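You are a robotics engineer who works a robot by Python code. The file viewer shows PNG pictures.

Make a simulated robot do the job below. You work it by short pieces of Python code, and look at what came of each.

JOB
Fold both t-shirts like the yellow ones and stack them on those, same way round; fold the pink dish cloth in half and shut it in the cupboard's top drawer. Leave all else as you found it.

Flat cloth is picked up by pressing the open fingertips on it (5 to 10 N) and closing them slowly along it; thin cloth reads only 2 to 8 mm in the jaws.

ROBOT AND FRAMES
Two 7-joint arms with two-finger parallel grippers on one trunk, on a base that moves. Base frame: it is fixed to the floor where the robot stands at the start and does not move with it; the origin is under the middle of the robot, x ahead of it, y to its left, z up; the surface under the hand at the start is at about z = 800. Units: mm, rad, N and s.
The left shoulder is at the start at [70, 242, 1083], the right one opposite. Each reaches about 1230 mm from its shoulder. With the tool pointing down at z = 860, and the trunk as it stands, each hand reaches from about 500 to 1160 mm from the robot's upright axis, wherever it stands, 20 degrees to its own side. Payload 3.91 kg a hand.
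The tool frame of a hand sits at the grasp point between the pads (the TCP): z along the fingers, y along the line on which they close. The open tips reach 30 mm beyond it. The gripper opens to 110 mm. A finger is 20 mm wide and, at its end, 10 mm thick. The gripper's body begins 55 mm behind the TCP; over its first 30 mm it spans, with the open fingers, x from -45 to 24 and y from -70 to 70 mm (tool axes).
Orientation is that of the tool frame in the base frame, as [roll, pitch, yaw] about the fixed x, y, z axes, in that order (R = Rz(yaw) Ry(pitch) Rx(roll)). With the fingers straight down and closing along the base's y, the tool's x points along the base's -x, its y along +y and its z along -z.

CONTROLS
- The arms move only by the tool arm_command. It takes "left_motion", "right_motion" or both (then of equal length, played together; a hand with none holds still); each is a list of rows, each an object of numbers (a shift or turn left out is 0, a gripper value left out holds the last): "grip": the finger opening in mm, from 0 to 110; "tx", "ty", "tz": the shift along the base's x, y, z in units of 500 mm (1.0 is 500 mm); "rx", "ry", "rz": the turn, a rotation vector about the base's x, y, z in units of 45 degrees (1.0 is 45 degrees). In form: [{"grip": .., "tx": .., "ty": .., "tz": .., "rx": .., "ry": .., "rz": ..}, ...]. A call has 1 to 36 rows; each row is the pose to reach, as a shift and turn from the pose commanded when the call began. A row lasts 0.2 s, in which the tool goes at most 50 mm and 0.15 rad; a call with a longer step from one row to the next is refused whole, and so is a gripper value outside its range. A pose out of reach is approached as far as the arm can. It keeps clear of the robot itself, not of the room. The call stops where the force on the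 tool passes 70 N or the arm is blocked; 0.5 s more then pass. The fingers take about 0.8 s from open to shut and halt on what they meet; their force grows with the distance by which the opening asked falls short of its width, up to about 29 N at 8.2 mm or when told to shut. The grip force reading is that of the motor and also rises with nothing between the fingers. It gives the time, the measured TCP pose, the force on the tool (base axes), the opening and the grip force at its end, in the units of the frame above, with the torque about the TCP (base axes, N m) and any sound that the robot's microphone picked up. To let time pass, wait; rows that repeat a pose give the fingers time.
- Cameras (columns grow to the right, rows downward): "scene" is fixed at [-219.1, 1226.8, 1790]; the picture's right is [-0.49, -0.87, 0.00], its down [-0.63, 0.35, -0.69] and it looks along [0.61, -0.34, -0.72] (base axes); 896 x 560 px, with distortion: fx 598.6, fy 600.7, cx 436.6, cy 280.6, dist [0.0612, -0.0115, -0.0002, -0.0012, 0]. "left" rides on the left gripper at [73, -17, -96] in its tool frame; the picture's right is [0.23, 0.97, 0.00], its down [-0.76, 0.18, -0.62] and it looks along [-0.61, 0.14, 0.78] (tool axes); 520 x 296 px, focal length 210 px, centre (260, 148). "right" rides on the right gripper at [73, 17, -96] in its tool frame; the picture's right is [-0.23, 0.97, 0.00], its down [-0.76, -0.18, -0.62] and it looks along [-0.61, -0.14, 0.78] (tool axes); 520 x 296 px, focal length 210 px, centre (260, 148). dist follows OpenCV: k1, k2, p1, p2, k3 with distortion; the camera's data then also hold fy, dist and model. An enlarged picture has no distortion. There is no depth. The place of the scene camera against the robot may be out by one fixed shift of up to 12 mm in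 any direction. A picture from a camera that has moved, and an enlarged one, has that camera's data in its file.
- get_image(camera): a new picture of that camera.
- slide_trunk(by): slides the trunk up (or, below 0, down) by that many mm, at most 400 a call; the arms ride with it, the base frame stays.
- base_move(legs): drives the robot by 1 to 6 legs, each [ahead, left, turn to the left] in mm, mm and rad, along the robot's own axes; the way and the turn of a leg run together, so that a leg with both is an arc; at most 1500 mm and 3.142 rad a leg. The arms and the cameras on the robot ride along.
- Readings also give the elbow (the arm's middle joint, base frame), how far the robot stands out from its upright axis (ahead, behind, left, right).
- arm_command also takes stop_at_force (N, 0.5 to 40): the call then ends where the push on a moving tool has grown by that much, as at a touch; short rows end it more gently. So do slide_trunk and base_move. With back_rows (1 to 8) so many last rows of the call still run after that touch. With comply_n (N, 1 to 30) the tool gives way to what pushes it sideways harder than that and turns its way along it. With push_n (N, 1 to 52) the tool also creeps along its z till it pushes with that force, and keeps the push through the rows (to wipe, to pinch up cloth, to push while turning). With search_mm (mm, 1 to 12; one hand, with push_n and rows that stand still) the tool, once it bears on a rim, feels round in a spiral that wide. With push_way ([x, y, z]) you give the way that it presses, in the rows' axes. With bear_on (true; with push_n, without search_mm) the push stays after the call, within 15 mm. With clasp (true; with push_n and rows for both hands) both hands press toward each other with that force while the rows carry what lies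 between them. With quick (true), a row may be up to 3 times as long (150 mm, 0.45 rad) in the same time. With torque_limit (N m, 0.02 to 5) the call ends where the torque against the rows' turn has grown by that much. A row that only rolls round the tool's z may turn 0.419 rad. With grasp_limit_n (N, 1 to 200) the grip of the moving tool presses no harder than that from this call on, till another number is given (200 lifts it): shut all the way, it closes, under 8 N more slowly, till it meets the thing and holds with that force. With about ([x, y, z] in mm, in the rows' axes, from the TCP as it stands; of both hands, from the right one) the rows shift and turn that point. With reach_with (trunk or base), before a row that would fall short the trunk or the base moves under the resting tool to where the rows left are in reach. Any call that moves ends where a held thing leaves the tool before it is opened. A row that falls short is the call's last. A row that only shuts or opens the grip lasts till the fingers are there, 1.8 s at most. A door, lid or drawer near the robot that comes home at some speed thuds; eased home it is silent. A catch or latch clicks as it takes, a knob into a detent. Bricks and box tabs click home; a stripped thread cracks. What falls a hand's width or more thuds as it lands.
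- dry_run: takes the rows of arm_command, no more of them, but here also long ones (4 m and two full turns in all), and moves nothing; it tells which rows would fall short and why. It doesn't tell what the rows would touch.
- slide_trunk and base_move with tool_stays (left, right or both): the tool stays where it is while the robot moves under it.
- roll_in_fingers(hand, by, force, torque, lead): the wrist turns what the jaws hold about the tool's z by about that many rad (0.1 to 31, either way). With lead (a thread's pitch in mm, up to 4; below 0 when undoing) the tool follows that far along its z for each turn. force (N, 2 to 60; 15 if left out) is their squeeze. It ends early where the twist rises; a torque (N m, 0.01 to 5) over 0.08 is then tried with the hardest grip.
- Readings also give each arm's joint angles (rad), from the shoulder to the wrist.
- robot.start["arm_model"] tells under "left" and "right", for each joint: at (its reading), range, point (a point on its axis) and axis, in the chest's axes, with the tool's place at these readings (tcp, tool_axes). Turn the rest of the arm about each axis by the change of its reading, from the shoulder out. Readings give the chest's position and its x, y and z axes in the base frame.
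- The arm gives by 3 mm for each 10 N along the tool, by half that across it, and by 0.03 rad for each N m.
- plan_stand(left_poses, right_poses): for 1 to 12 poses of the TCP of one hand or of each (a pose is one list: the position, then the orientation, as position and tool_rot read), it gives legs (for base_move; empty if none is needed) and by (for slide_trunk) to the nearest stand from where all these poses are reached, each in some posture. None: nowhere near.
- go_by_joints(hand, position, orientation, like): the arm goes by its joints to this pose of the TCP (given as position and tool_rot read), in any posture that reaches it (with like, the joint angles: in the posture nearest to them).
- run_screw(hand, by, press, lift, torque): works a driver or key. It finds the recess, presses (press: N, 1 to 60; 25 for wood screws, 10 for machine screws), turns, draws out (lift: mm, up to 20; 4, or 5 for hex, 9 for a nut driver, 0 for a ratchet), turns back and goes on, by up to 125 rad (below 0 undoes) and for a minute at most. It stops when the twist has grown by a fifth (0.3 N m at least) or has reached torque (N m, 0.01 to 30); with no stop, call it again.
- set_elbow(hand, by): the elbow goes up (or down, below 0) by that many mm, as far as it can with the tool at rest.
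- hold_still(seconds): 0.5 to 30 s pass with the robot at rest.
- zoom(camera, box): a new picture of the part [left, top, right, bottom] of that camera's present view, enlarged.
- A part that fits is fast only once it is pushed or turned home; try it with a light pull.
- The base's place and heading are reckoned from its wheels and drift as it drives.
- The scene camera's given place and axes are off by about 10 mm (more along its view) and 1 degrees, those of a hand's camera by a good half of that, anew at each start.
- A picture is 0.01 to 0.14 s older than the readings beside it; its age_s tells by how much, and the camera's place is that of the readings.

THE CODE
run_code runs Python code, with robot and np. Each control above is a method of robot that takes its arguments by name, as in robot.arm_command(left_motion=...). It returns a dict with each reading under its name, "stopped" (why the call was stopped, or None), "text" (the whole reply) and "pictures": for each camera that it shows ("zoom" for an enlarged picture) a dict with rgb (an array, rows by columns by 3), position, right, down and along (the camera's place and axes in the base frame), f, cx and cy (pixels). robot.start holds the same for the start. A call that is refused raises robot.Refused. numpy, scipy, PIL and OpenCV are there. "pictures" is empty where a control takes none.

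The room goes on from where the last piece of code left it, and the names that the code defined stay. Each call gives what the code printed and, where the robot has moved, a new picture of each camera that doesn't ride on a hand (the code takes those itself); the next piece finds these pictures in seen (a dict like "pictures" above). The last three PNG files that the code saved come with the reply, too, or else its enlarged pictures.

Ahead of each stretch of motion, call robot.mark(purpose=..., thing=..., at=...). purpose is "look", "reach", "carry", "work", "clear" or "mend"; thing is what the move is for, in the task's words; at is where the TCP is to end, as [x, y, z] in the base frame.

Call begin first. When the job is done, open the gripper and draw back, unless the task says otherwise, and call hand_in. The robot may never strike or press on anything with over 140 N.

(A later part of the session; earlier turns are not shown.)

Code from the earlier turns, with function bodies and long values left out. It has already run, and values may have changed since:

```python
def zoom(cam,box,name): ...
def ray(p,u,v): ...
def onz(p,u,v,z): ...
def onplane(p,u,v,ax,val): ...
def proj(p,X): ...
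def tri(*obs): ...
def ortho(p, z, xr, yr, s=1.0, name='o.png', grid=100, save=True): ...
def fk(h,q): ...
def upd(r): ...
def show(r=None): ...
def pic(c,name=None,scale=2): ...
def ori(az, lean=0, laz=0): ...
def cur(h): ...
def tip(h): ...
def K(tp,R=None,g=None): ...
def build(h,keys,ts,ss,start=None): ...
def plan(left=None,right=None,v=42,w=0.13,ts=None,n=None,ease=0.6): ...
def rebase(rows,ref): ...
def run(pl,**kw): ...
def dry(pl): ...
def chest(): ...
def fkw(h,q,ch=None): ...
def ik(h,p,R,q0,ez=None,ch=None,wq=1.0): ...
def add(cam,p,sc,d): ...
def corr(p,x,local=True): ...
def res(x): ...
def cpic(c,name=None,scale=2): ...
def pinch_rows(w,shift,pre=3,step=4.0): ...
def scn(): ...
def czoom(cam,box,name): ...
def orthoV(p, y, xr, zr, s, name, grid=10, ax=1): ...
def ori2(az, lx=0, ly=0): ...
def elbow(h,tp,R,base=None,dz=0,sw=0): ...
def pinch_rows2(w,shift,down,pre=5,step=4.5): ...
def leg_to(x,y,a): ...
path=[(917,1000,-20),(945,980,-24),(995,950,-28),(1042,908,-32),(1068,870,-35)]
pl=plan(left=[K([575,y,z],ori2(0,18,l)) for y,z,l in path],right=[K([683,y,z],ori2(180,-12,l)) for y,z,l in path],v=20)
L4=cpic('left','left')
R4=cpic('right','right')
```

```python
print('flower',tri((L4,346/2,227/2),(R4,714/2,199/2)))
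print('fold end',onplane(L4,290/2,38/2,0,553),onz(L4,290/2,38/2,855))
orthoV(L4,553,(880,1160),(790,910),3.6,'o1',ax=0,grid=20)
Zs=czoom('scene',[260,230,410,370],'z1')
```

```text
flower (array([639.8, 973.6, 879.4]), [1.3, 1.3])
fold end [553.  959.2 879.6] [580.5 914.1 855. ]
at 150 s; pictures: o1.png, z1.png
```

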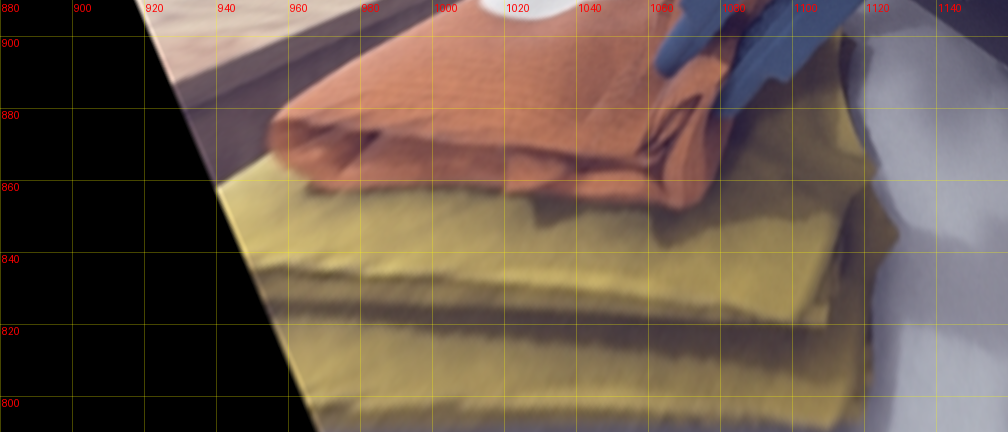

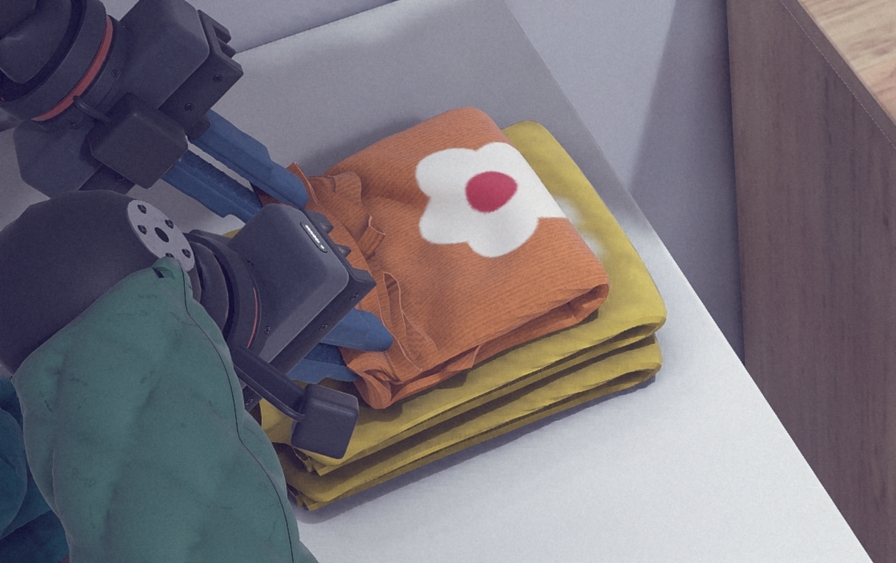

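```python
path=[(1060,876,-40),(1038,872,-40)]
run(plan(left=[K([572,y,z],ori2(0,18,l)) for y,z,l in path],right=[K([680,y,z],ori2(180,-12,l)) for y,z,l in path],v=10)); show()
L4=cpic('left','left');R4=cpic('right','right')
Zs=czoom('scene',[260,230,410,370],'z1')
```

```text
>> ["left joints allow a turn about the tool's z of: [2.967, -3.316]", "right joints allow a turn about the tool's z of: [4.538, -1.571]"]
left [ 562.7 1056.4  894.4] [-2.42, 0.24, -2.94] F [2.2 0.9 0.7] g 9.6 25.4 elb [-2.0, 1153.0, 993.0] q [1.18, 0.26, -1.26, 1.41, 1.82, -1.32, 0.12]
right [ 686.5 1057.4  893.9] [2.44, 0.16, -0.14] F [-1.8  1.6  2.8] g 9.1 26.2 elb [691.0, 709.0, 1250.0] q [1.75, 0.5, -2.21, 1.21, 2.16, -1.8, -1.5]
t 151.3 stopped None base [-4.4, 488.3, 1.016] chest [2.9, 500.1, 1183.6]
at 152 s; pictures: scene, left.png, right.png, z1.png
```

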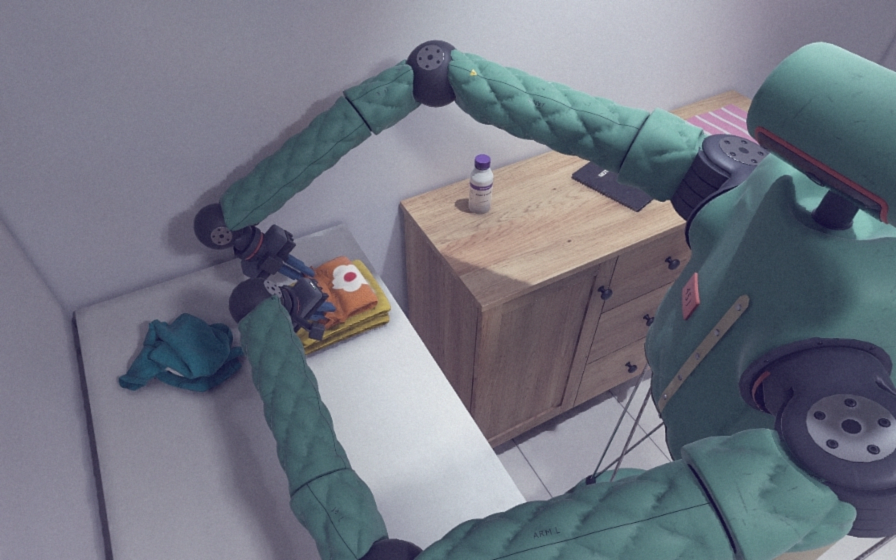

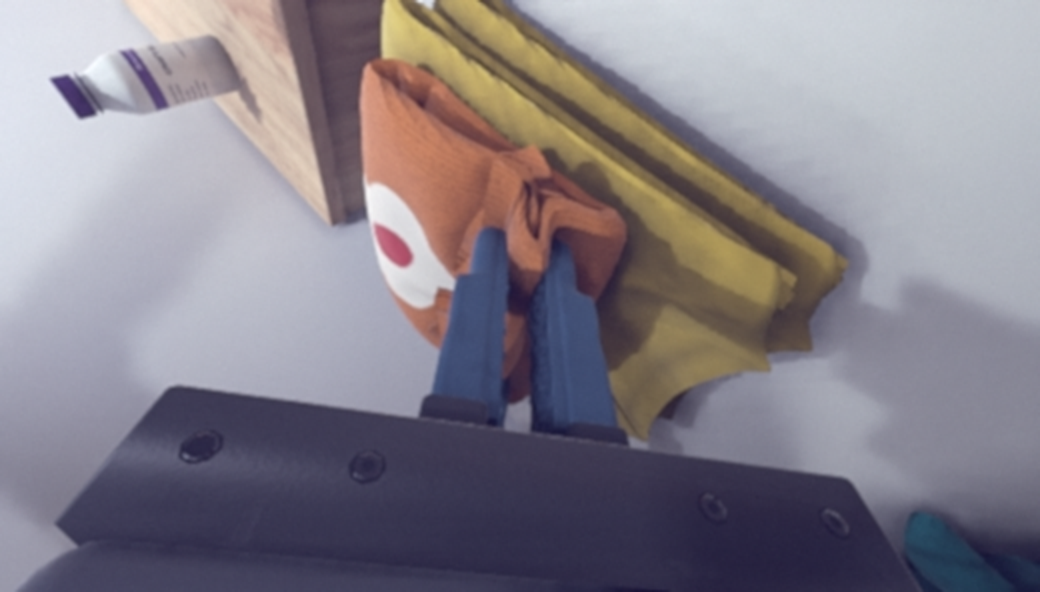

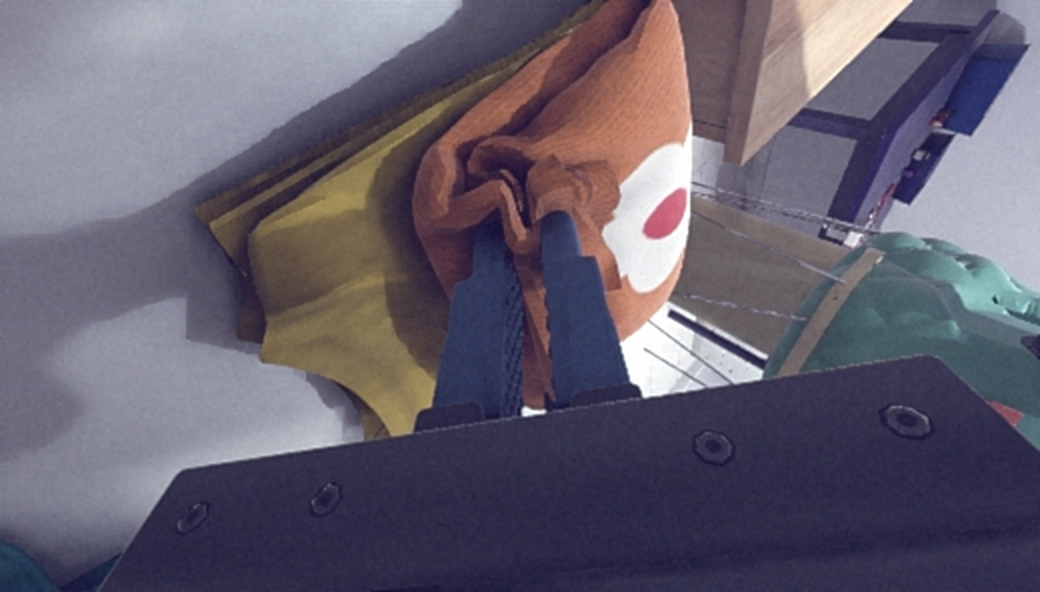

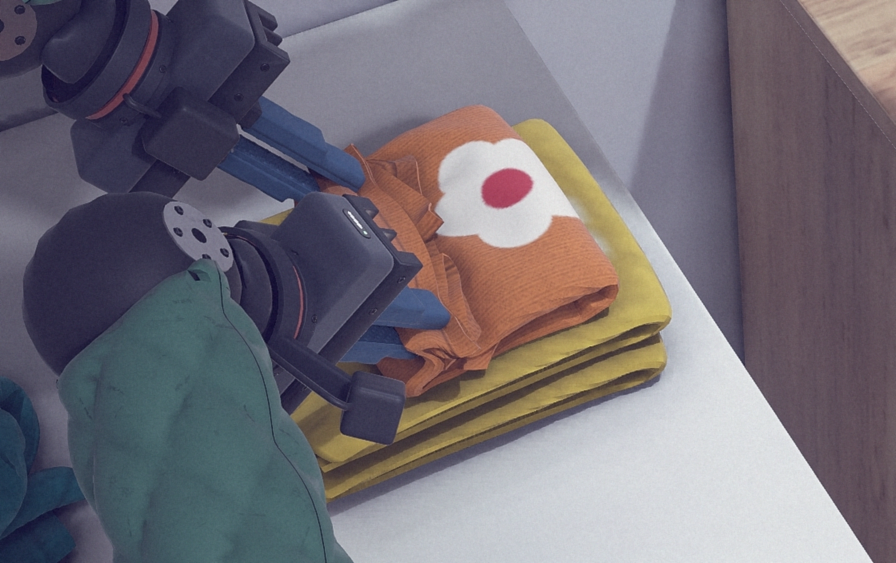

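```python
robot.mark(purpose='mend',thing='orange t-shirt, lay it down again nearer the edge',at=[566,1055,895])
path=[(1030,905,-36),(990,965,-28),(940,1015,-22),(912,1025,-20)]
run(plan(left=[K([574,y,z],ori2(0,18,l)) for y,z,l in path],right=[K([682,y,z],ori2(180,-12,l)) for y,z,l in path],v=22)); show()
L4=cpic('left','left');R4=cpic('right','right')
Zs=czoom('scene',[260,200,410,370],'z1')
```

```text
>> ["left joints allow a turn about the tool's z of: [3.491, -2.443]", "right joints allow a turn about the tool's z of: [4.538, -1.571]"]
left [ 565.   920.7 1050.8] [-2.78, 0.29, -3.03] F [ 1.5  0.1 -0.7] g 9.5 25.1 elb [47.0, 1167.0, 1121.0] q [1.44, 0.2, -1.33, 1.72, 1.61, -1.35, 0.53]
right [ 688.   920.1 1052.8] [2.78, 0.2, -0.07] F [-0.1  0.   0.1] g 8.9 26.2 elb [754.0, 487.0, 1333.0] q [2.05, 0.9, -2.14, 1.72, 2.09, -1.67, -1.4]
t 154.9 stopped None base [-4.4, 488.3, 1.016] chest [4.1, 496.8, 1183.6]
at 157 s; pictures: scene, left.png, right.png, z1.png
```

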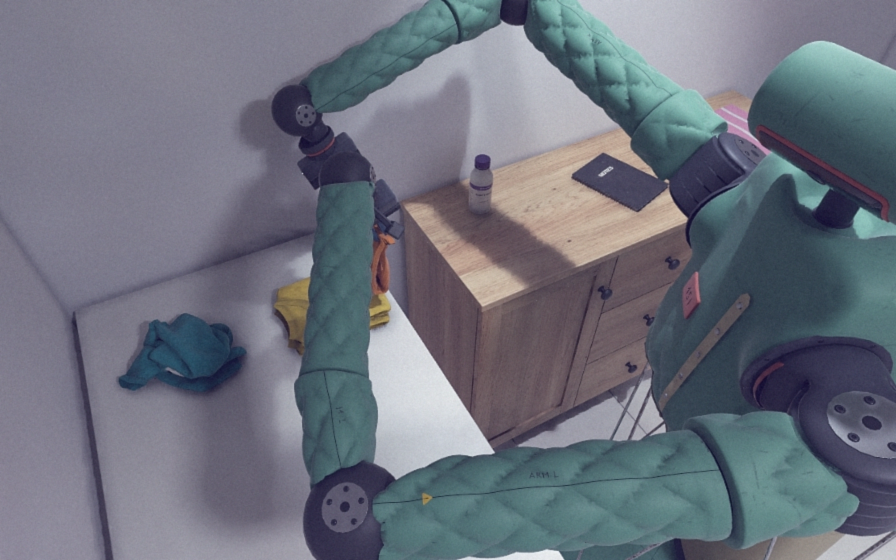

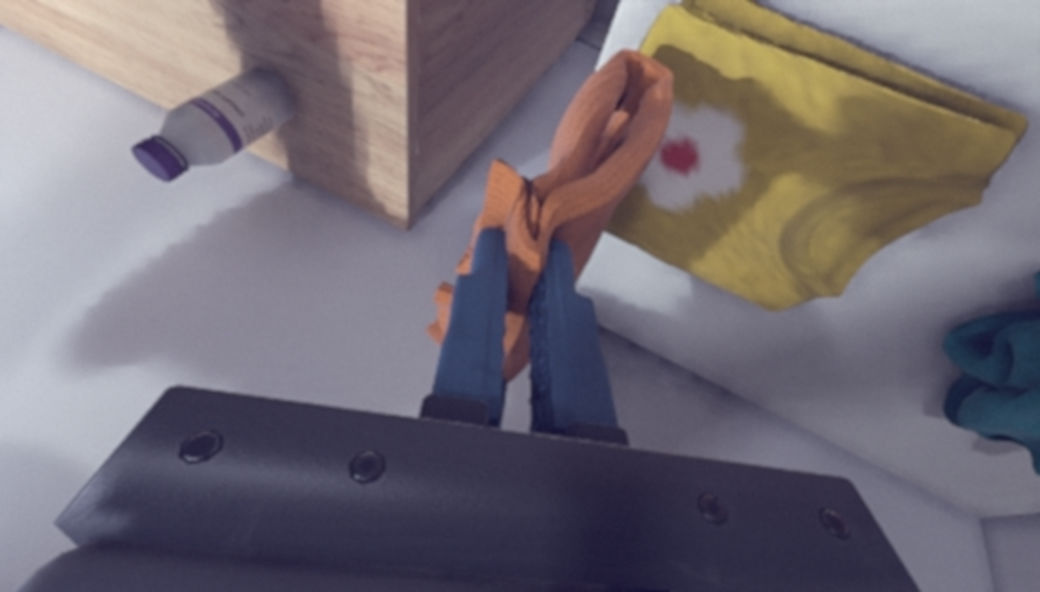

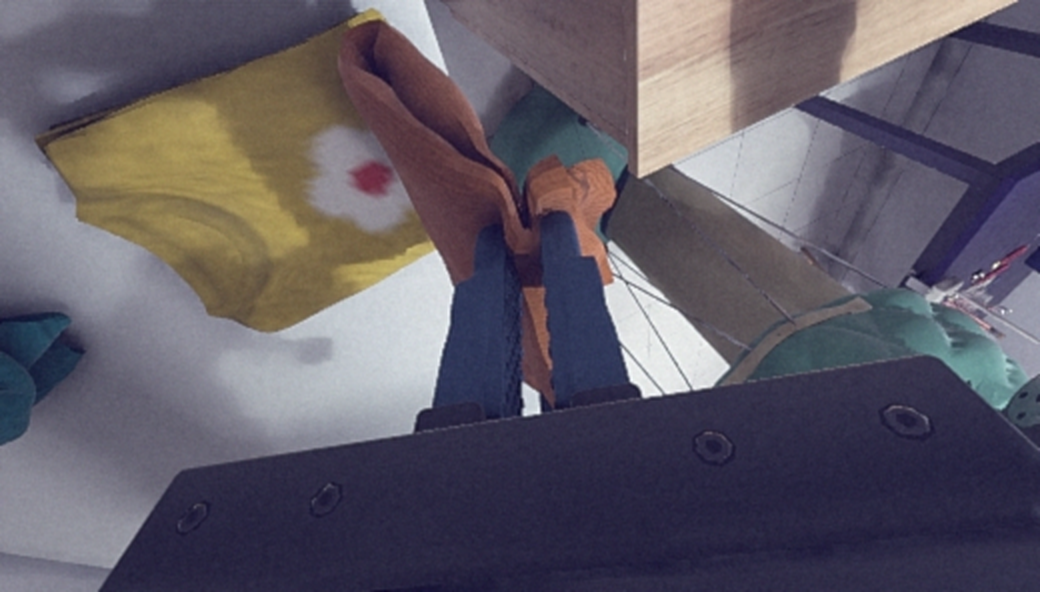

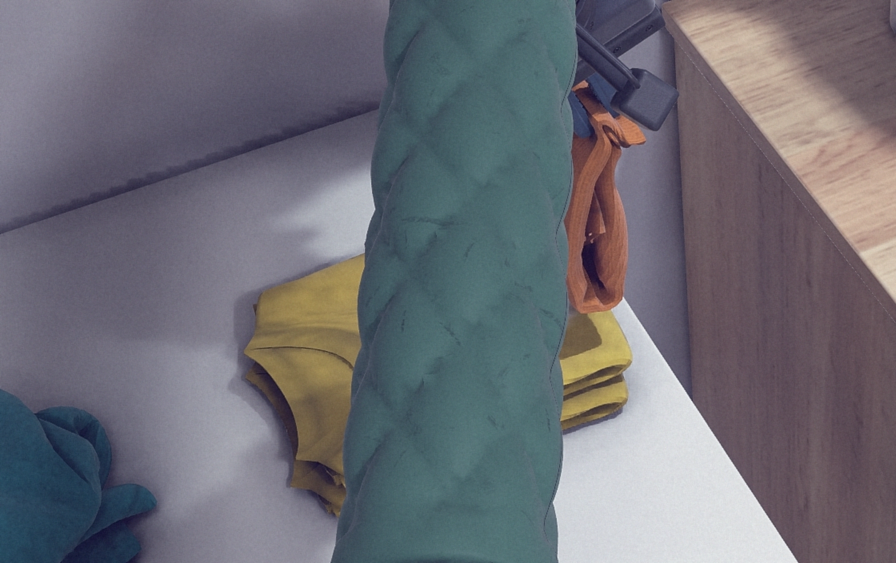

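```python
def sh(p,d=(6,-8,0)):
    q=dict(p);q['position']=np.array(p['position'])+np.array(d);return q
print(tri((sh(Zs),597,309),(L4,642/2,55/2)), onz(R4,362/2,27/2,870))
path=[(920,1003,-20),(940,972,-23),(975,937,-27),(1010,903,-31),(1037,872,-35)]
run(plan(left=[K([573,y,z],ori2(0,18,l)) for y,z,l in path],right=[K([681,y,z],ori2(180,-12,l)) for y,z,l in path],v=18)); show()
L4=cpic('left','left');R4=cpic('right','right')
Zs=czoom('scene',[260,230,410,370],'z1')
```

```text
(array([572. , 917.4, 865. ]), [6.9, 6.9]) [719.  927.8 870. ]
>> ["left joints allow a turn about the tool's z of: [3.142, -2.967]", "right joints allow a turn about the tool's z of: [4.538, -1.571]"]
left [ 563.4 1053.9  896.7] [-2.51, 0.26, -2.96] F [2.2 0.2 0.7] g 9.6 24.9 elb [-2.0, 1160.0, 1009.0] q [1.22, 0.27, -1.3, 1.45, 1.75, -1.3, 0.14]
right [ 687.6 1054.9  896. ] [2.53, 0.17, -0.12] F [-0.7 -0.1  1.7] g 9.0 26.3 elb [702.0, 690.0, 1256.0] q [1.76, 0.54, -2.18, 1.26, 2.14, -1.73, -1.5]
t 160.3 stopped None base [-4.4, 488.3, 1.016] chest [3.1, 499.9, 1183.5]
at 163 s; pictures: scene, left.png, right.png, z1.png
```

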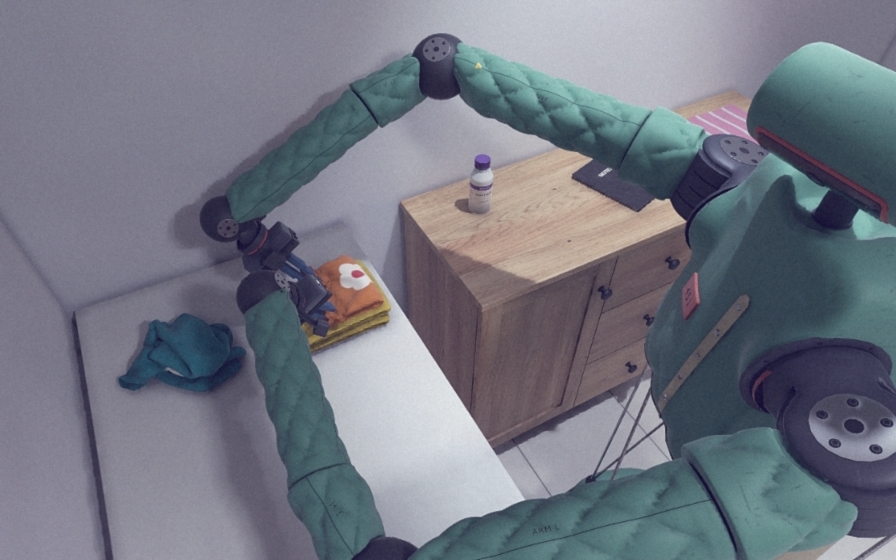

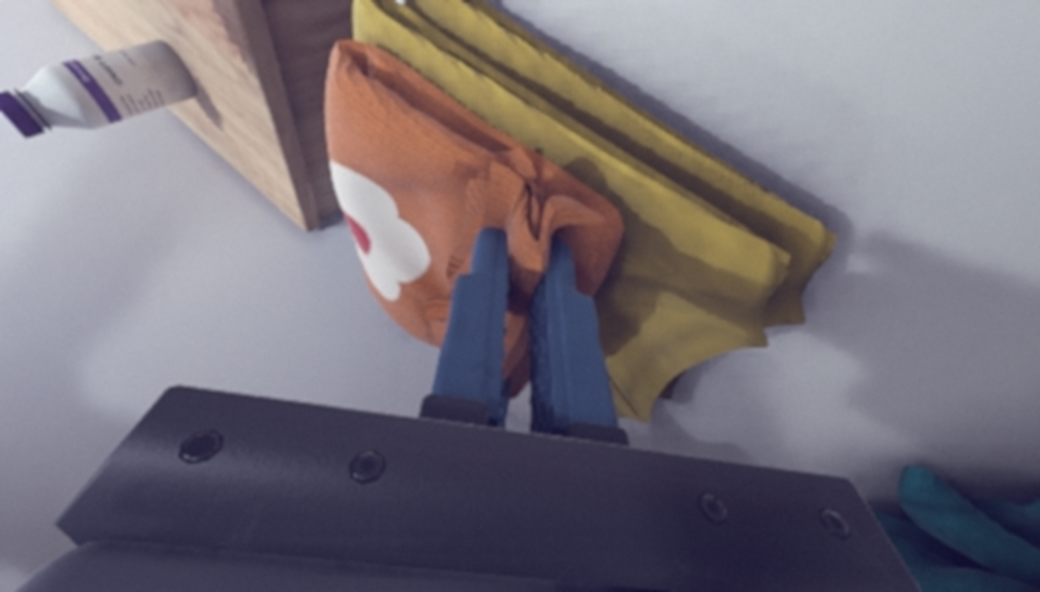

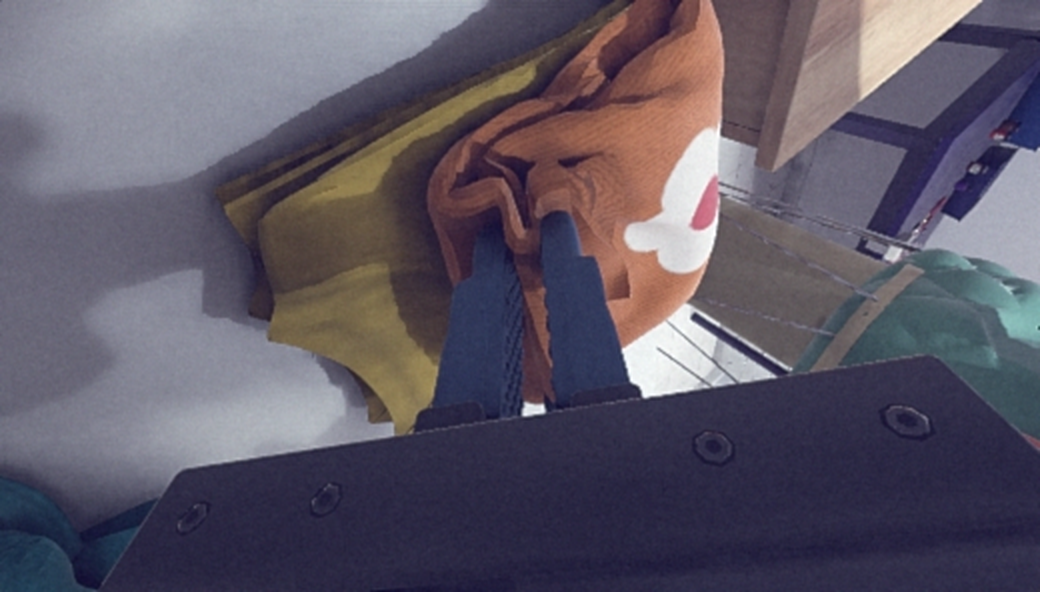

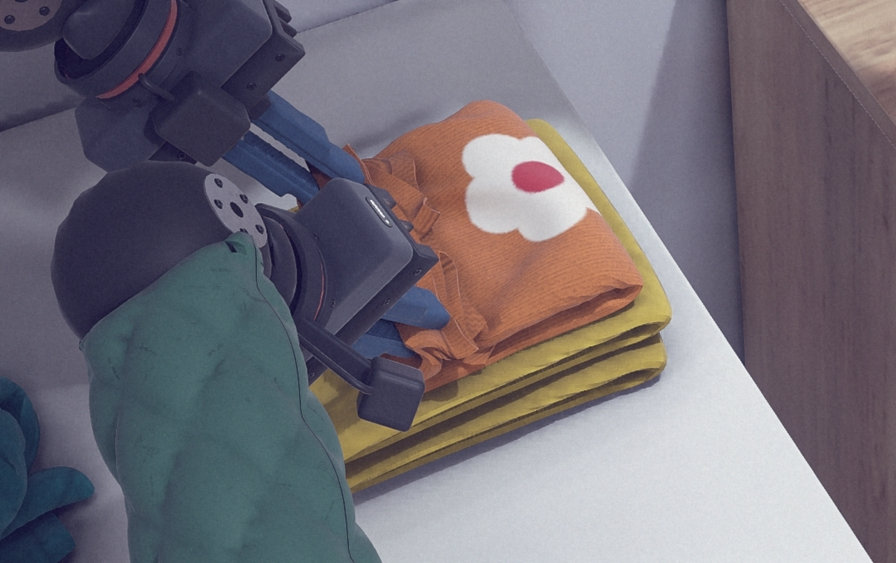

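```python
robot.mark(purpose='clear',thing='orange t-shirt',at=[564,1065,905])
path=[(1056,872,-35,None),(1056,876,-22,30),(1052,880,-10,60)]
run(plan(left=[K([573,y,z],ori2(0,18,l),g) for y,z,l,g in path],right=[K([681,y,z],ori2(180,-12,l),g) for y,z,l,g in path],v=12,ts=[0,3,6,9])); show()
L4=cpic('left','left');R4=cpic('right','right')
Zs=czoom('scene',[260,230,410,370],'z1')
```

```text
>> ["left joints allow a turn about the tool's z of: [3.142, -2.793]", "right joints allow a turn about the tool's z of: [4.712, -1.571]"]
left [ 564.2 1057.2  907.1] [-2.95, 0.3, -3.08] F [ 0.2  0.3 -0.3] g 59.6 0.1 elb [6.0, 1175.0, 1072.0] q [1.35, 0.27, -1.44, 1.57, 1.44, -1.28, 0.28]
right [ 687.2 1056.5  908.8] [2.96, 0.2, -0.04] F [0.4 0.  0.5] g 59.8 0.1 elb [738.0, 609.0, 1268.0] q [1.81, 0.7, -2.11, 1.47, 2.02, -1.37, -1.5]
t 165.9 stopped None base [-4.4, 488.3, 1.016] chest [3.6, 498.4, 1183.9]
at 166 s; pictures: scene, left.png, right.png, z1.png
```

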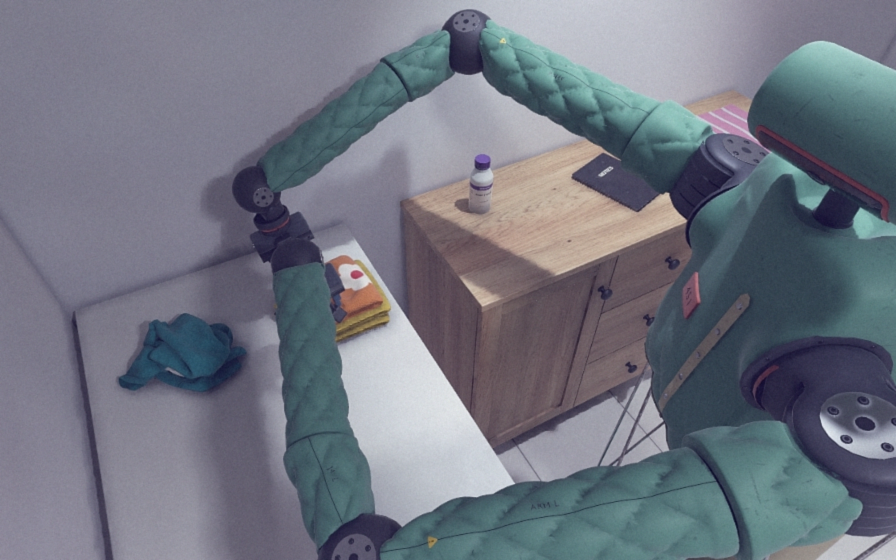

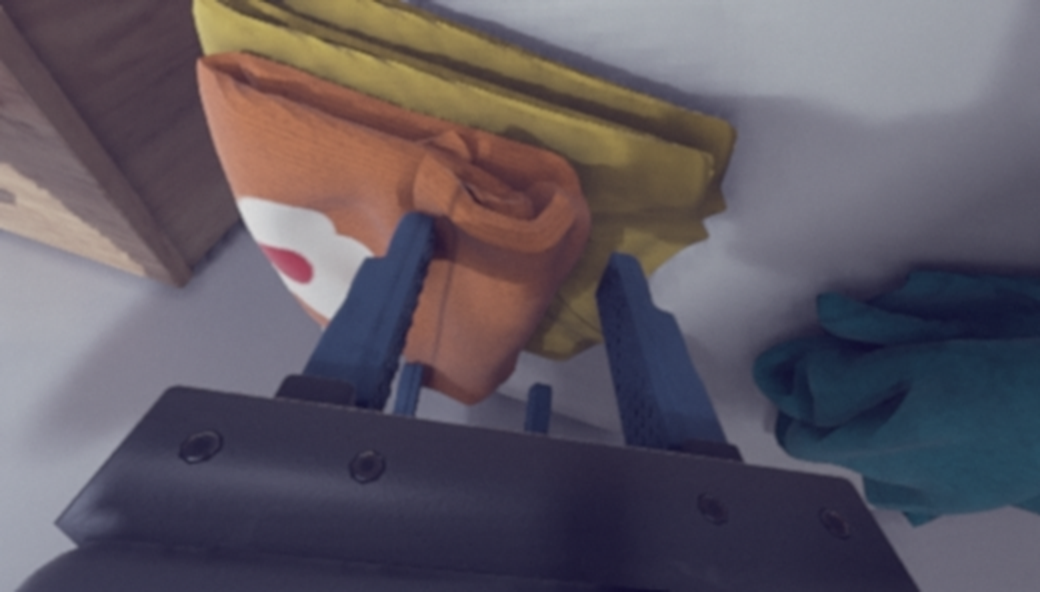

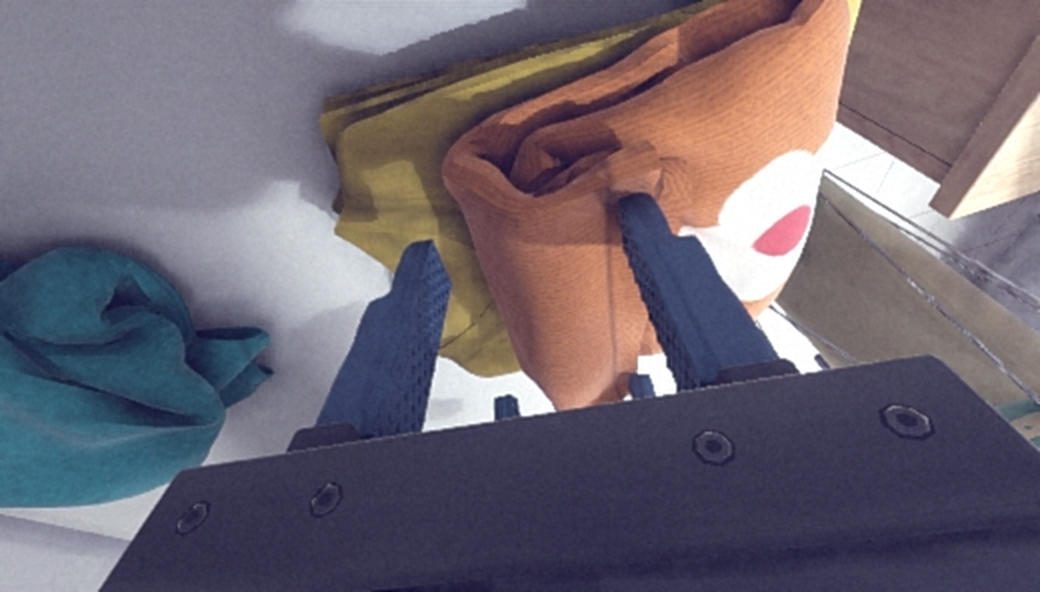

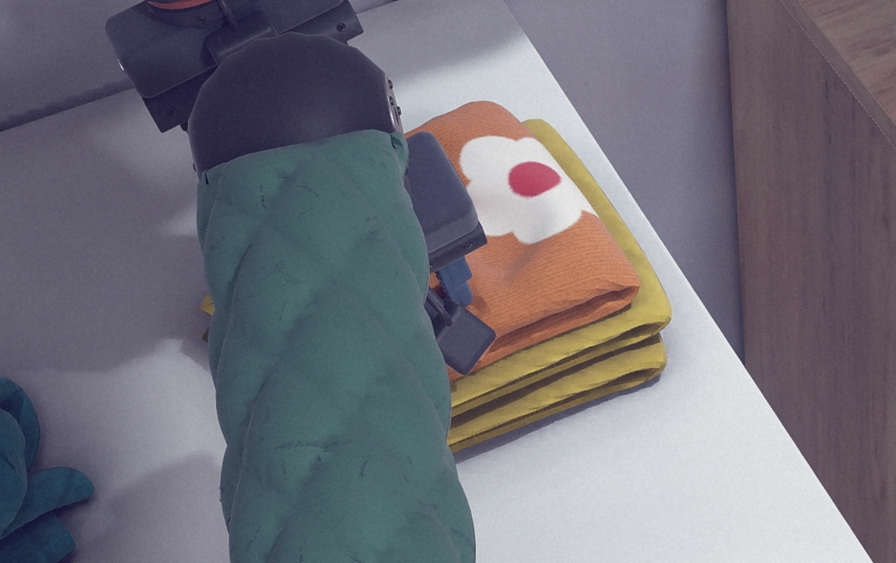

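```python
orthoV(L4,562,(900,1160),(810,930),3.8,'o1',ax=0,grid=20)
orthoV(R4,700,(900,1160),(810,930),3.8,'o2',ax=0,grid=20)
print(tri((L4,291/2,263/2),(R4,781/2,230/2)))
```

```text
(array([639. , 950.4, 877.6]), [0.8, 0.8])
at 166 s; pictures: o1.png, o2.png
```

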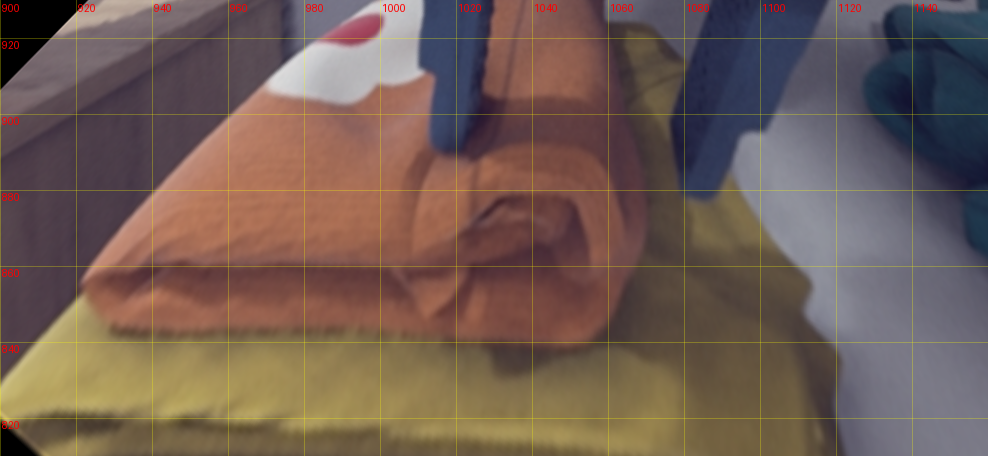

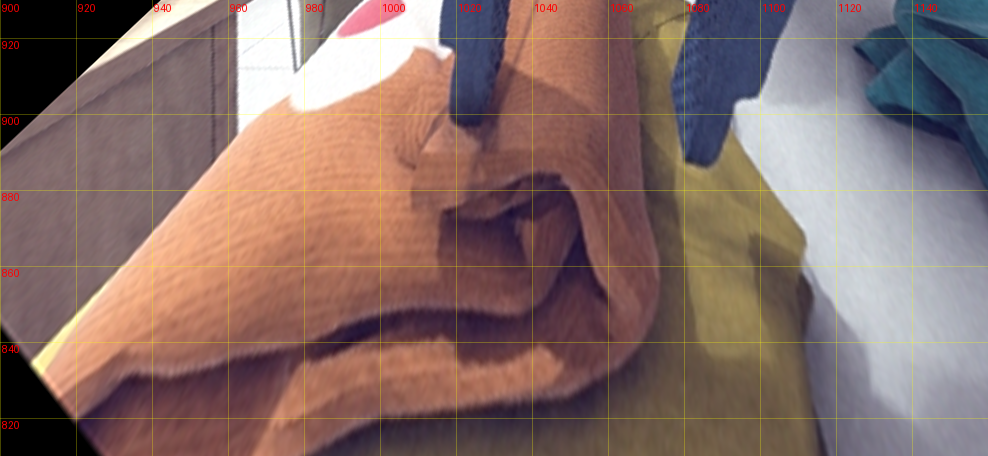

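```python
robot.mark(purpose='work',thing='orange t-shirt, turn the collar end out flat',at=[570,1170,900])
def tr(x,y,z,l,w): return [x,y+w/2*np.cos(np.radians(l)),z+w/2*np.sin(np.radians(l))]
path=[(1010,897,0),(990,885,18),(992,859,25),(1025,857,25),(1052,868,25),(1088,873,20),(1125,865,18),(1150,866,18),(1160,930,10)]
pl=plan(left=[K(tr(580,y,z,l,66),ori2(0,18,l),66 if i==0 else None) for i,(y,z,l) in enumerate(path)],
        right=[K(tr(692,y,z,l,66),ori2(180,-10,l),66 if i==0 else None) for i,(y,z,l) in enumerate(path)],v=18)
dry(pl);run(pl); show()
L4=cpic('left','left');R4=cpic('right','right')
Zs=czoom('scene',[260,230,410,370],'z1')
```

```text
dry 28 rows: every row is in reach
>> ["left joints allow a turn about the tool's z of: [3.142, -2.967]", "right joints allow a turn about the tool's z of: [4.712, -1.396]"]
left [ 570.3 1187.6  964.4] [2.95, 0.31, 3.08] F [ 0.7  0.4 -0.5] g 65.6 0.1 elb [3.0, 1188.0, 1153.0] q [1.51, 0.29, -1.54, 1.46, 1.28, -1.28, 0.16]
right [ 697.1 1187.   965. ] [-2.96, 0.17, 0.03] F [0.1 0.4 0.4] g 65.8 0.1 elb [718.0, 654.0, 1270.0] q [1.79, 0.62, -2.0, 1.31, 2.0, -1.14, -1.58]
t 171.9 stopped None base [-4.4, 488.3, 1.016] chest [3.1, 499.9, 1183.3]
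at 172 s; pictures: scene, left.png, right.png, z1.png
```

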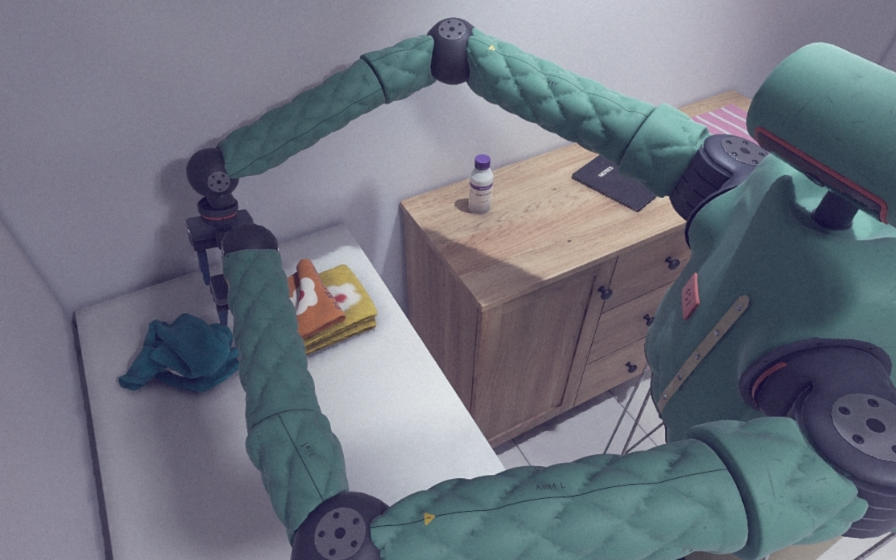

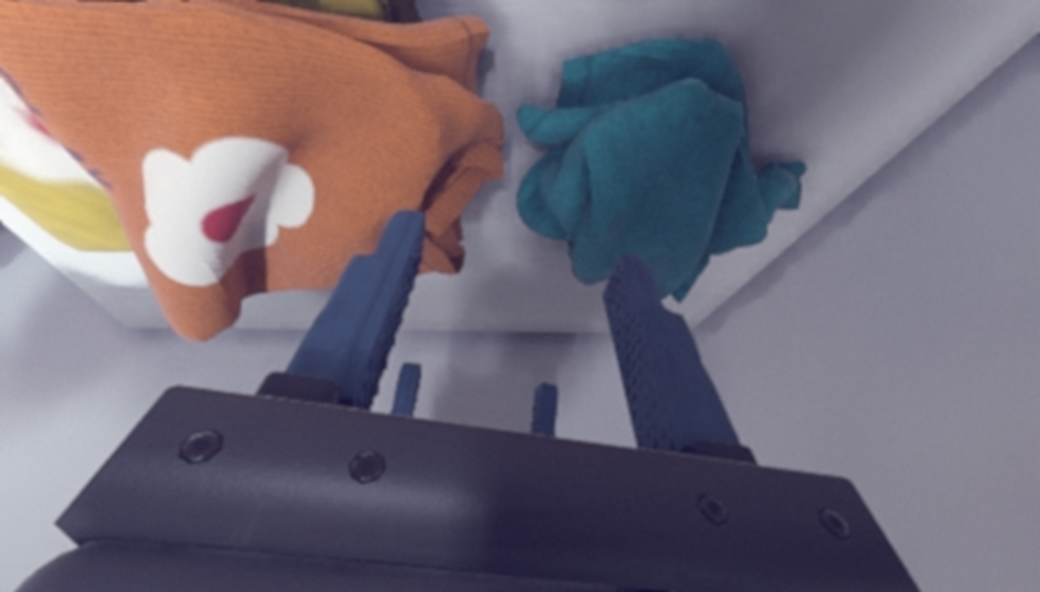

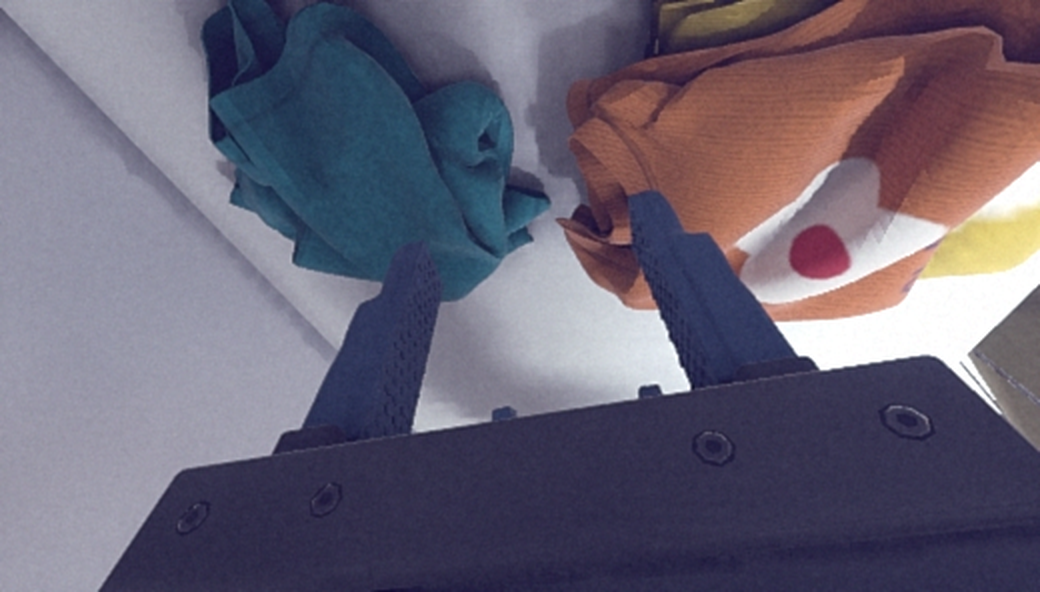

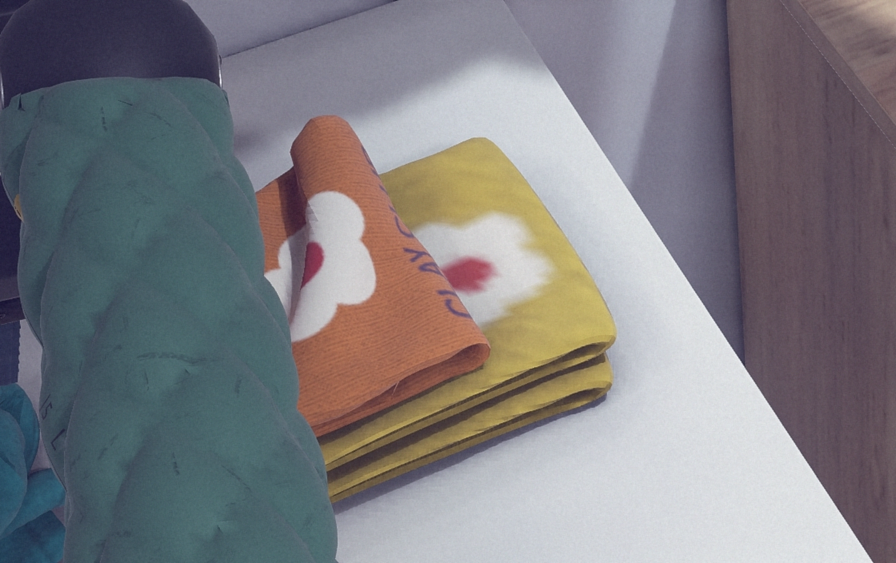

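```python
robot.mark(purpose='mend',thing='orange t-shirt, draw it back onto the stack',at=[565,960,1000])
run(plan(left=[K([575,1090,985],ori2(0,18,15)),K([572,985,970],ori2(0,18,30),50)],right=[K([695,1090,985],ori2(180,-10,15)),K([700,985,970],ori2(180,-10,30),50)],v=35)); show()
L4=cpic('left','left');R4=cpic('right','right')
Zs=czoom('scene',[220,220,410,380],'z1')
```

```text
>> ["left joints allow a turn about the tool's z of: [3.84, -3.142]", "right joints allow a turn about the tool's z of: [4.712, -1.396]"]
left [562.7 970.3 994.6] [2.59, 0.27, 2.98] F [ 0.6  0.3 -0.4] g 49.6 0.1 elb [82.0, 1153.0, 1209.0] q [1.62, 0.13, -1.67, 1.82, 0.99, -1.54, 0.64]
right [705.3 970.3 994.9] [-2.62, 0.15, 0.09] F [0.1 0.  0.3] g 49.8 0.0 elb [773.0, 381.0, 1253.0] q [1.9, 1.14, -2.01, 1.9, 1.77, -0.86, -1.5]
t 174.1 stopped None base [-4.4, 488.3, 1.016] chest [4.7, 495.3, 1183.8]
at 174 s; pictures: scene, left.png, right.png, z1.png
```

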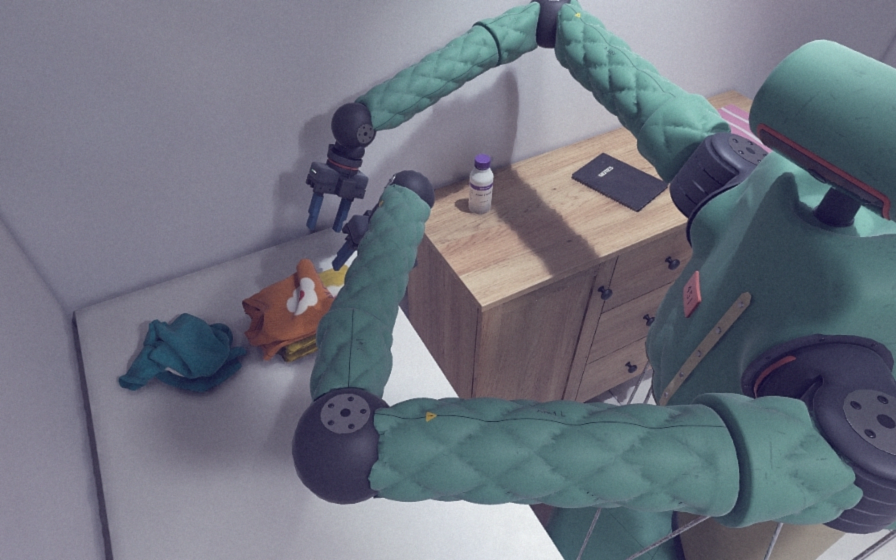

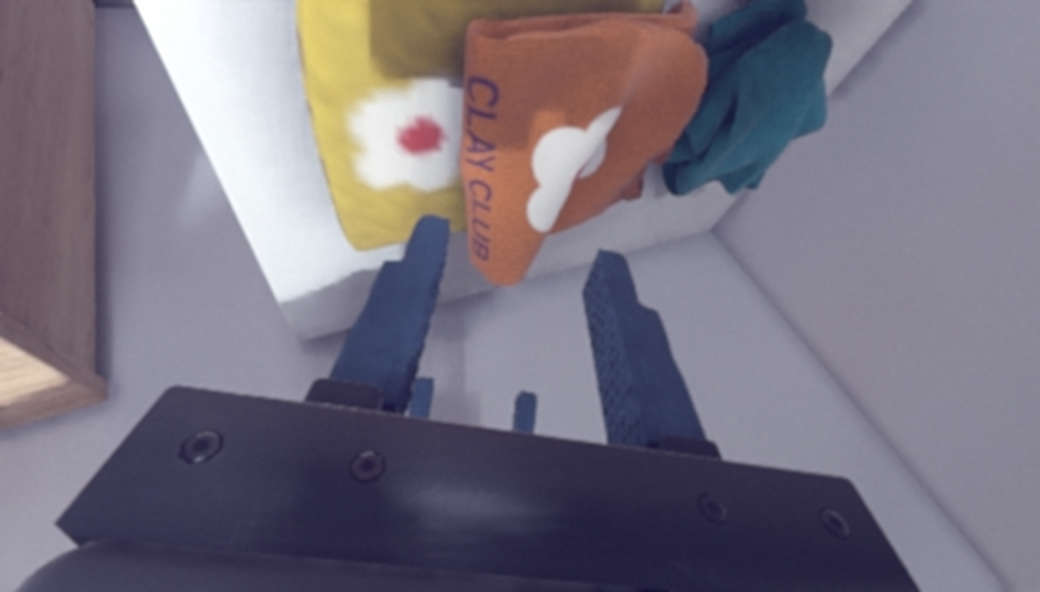

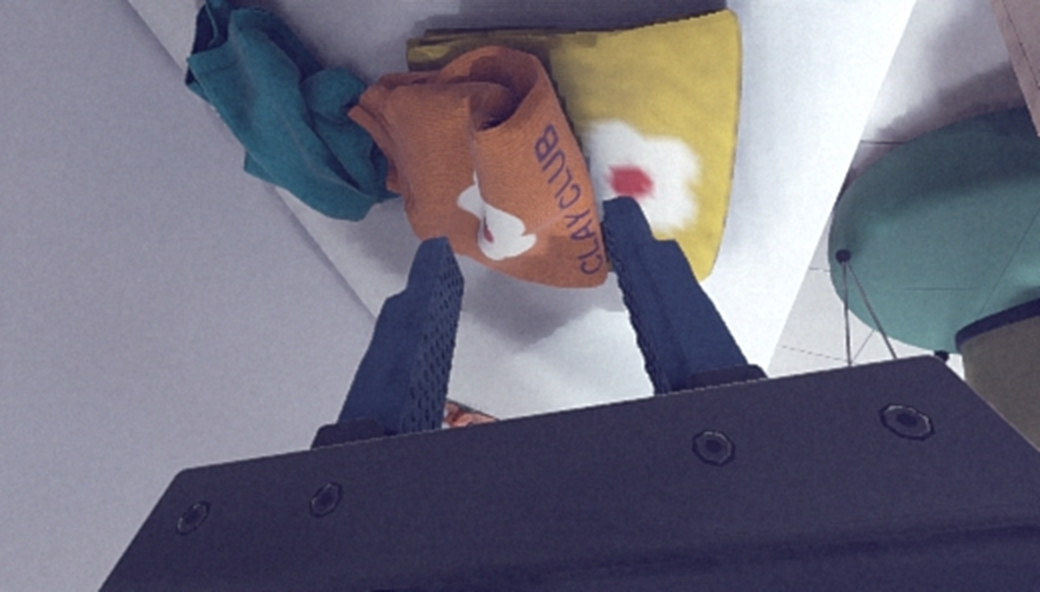

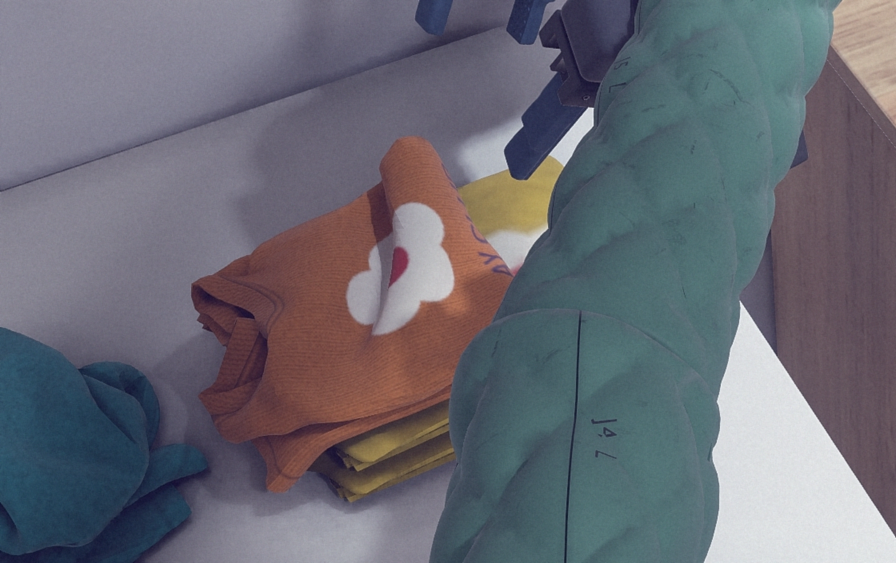

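```python
for k,(a,b) in dict(C=((482,92),(591,265)),B=((482,251),(545,140)),noseL=((468,27),(604,284)),bulge=((508,284),(478,128)),yflower=((421,135),(630,181)),ycorR=((356,249),(735,13))).items():
    print(k,tri((L4,a[0]/2,a[1]/2),(R4,b[0]/2,b[1]/2)))
print(onz(R4,710/2,275/2,836),onz(R4,407/2,42/2,806))
ortho(sh(Zs),860,(480,800),(880,1280),2.4,'o1.png',grid=20)
Zr=czoom('right',[160,0,380,160],'z1');Zl=czoom('left',[140,0,370,160],'z2')
```

```text
C (array([ 580.7, 1013.1,  869.5]), [1.2, 1.2])
B (array([ 686.5, 1019.9,  887.9]), [0.2, 0.2])
noseL (array([ 554.4, 1007.1,  861.9]), [2.5, 2.5])
bulge (array([ 705.7, 1037.1,  909.6]), [3.1, 3.1])
yflower (array([628.3, 994.2, 836.2]), [1.2, 1.2])
ycorR (array([718.6, 945.8, 838.1]), [0.6, 0.6])
[554.6 940.9 836. ] [ 707.9 1163.5  806. ]
at 174 s; pictures: o1.png, z1.png, z2.png
```

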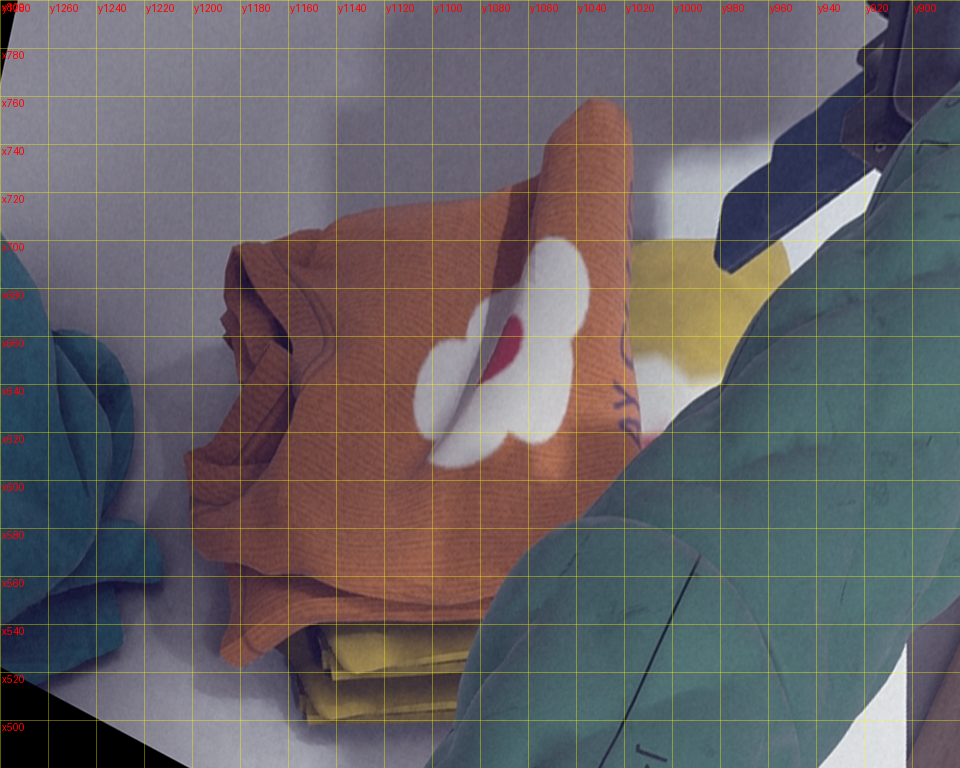

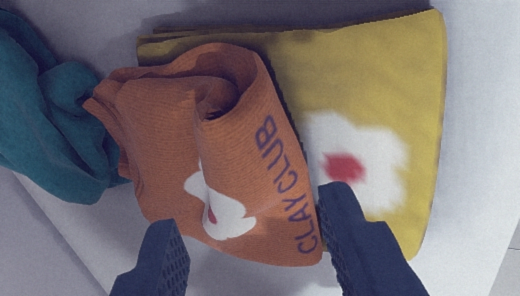

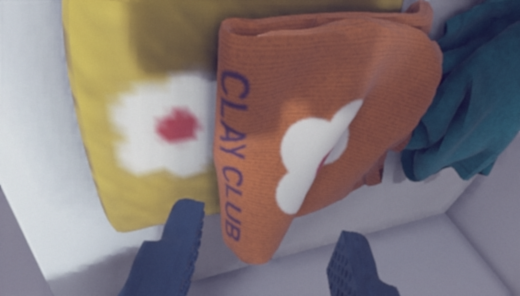

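```python
pl=plan(left=[K([577,1020,900],ori2(0,18,18),60),K([577,1025,850],ori2(0,18,15))],right=[K([692,1030,935],ori2(180,-10,18),60),K([690,1037,880],ori2(180,-10,15))],v=25)
run(pl); show()
L4=cpic('left','left');R4=cpic('right','right')
```

```text
>> ["left joints allow a turn about the tool's z of: [3.665, -3.316]", "right joints allow a turn about the tool's z of: [4.712, -1.396]"]
left [ 567.3 1017.5  879.2] [2.87, 0.3, 3.06] F [-1.3 -0.2  3.2] g 60.1 0.1 elb [46.0, 1168.0, 1120.0] q [1.46, 0.2, -1.67, 1.7, 1.06, -1.31, 0.53]
right [ 694.6 1029.7  908.6] [-2.87, 0.17, 0.05] F [0.1 0.1 0.4] g 59.8 0.1 elb [768.0, 499.0, 1253.0] q [1.82, 0.92, -2.08, 1.71, 1.82, -0.96, -1.48]
t 175.9 stopped None base [-4.4, 488.3, 1.016] chest [3.5, 497.2, 1182.1]
at 178 s; pictures: scene, left.png, right.png
```

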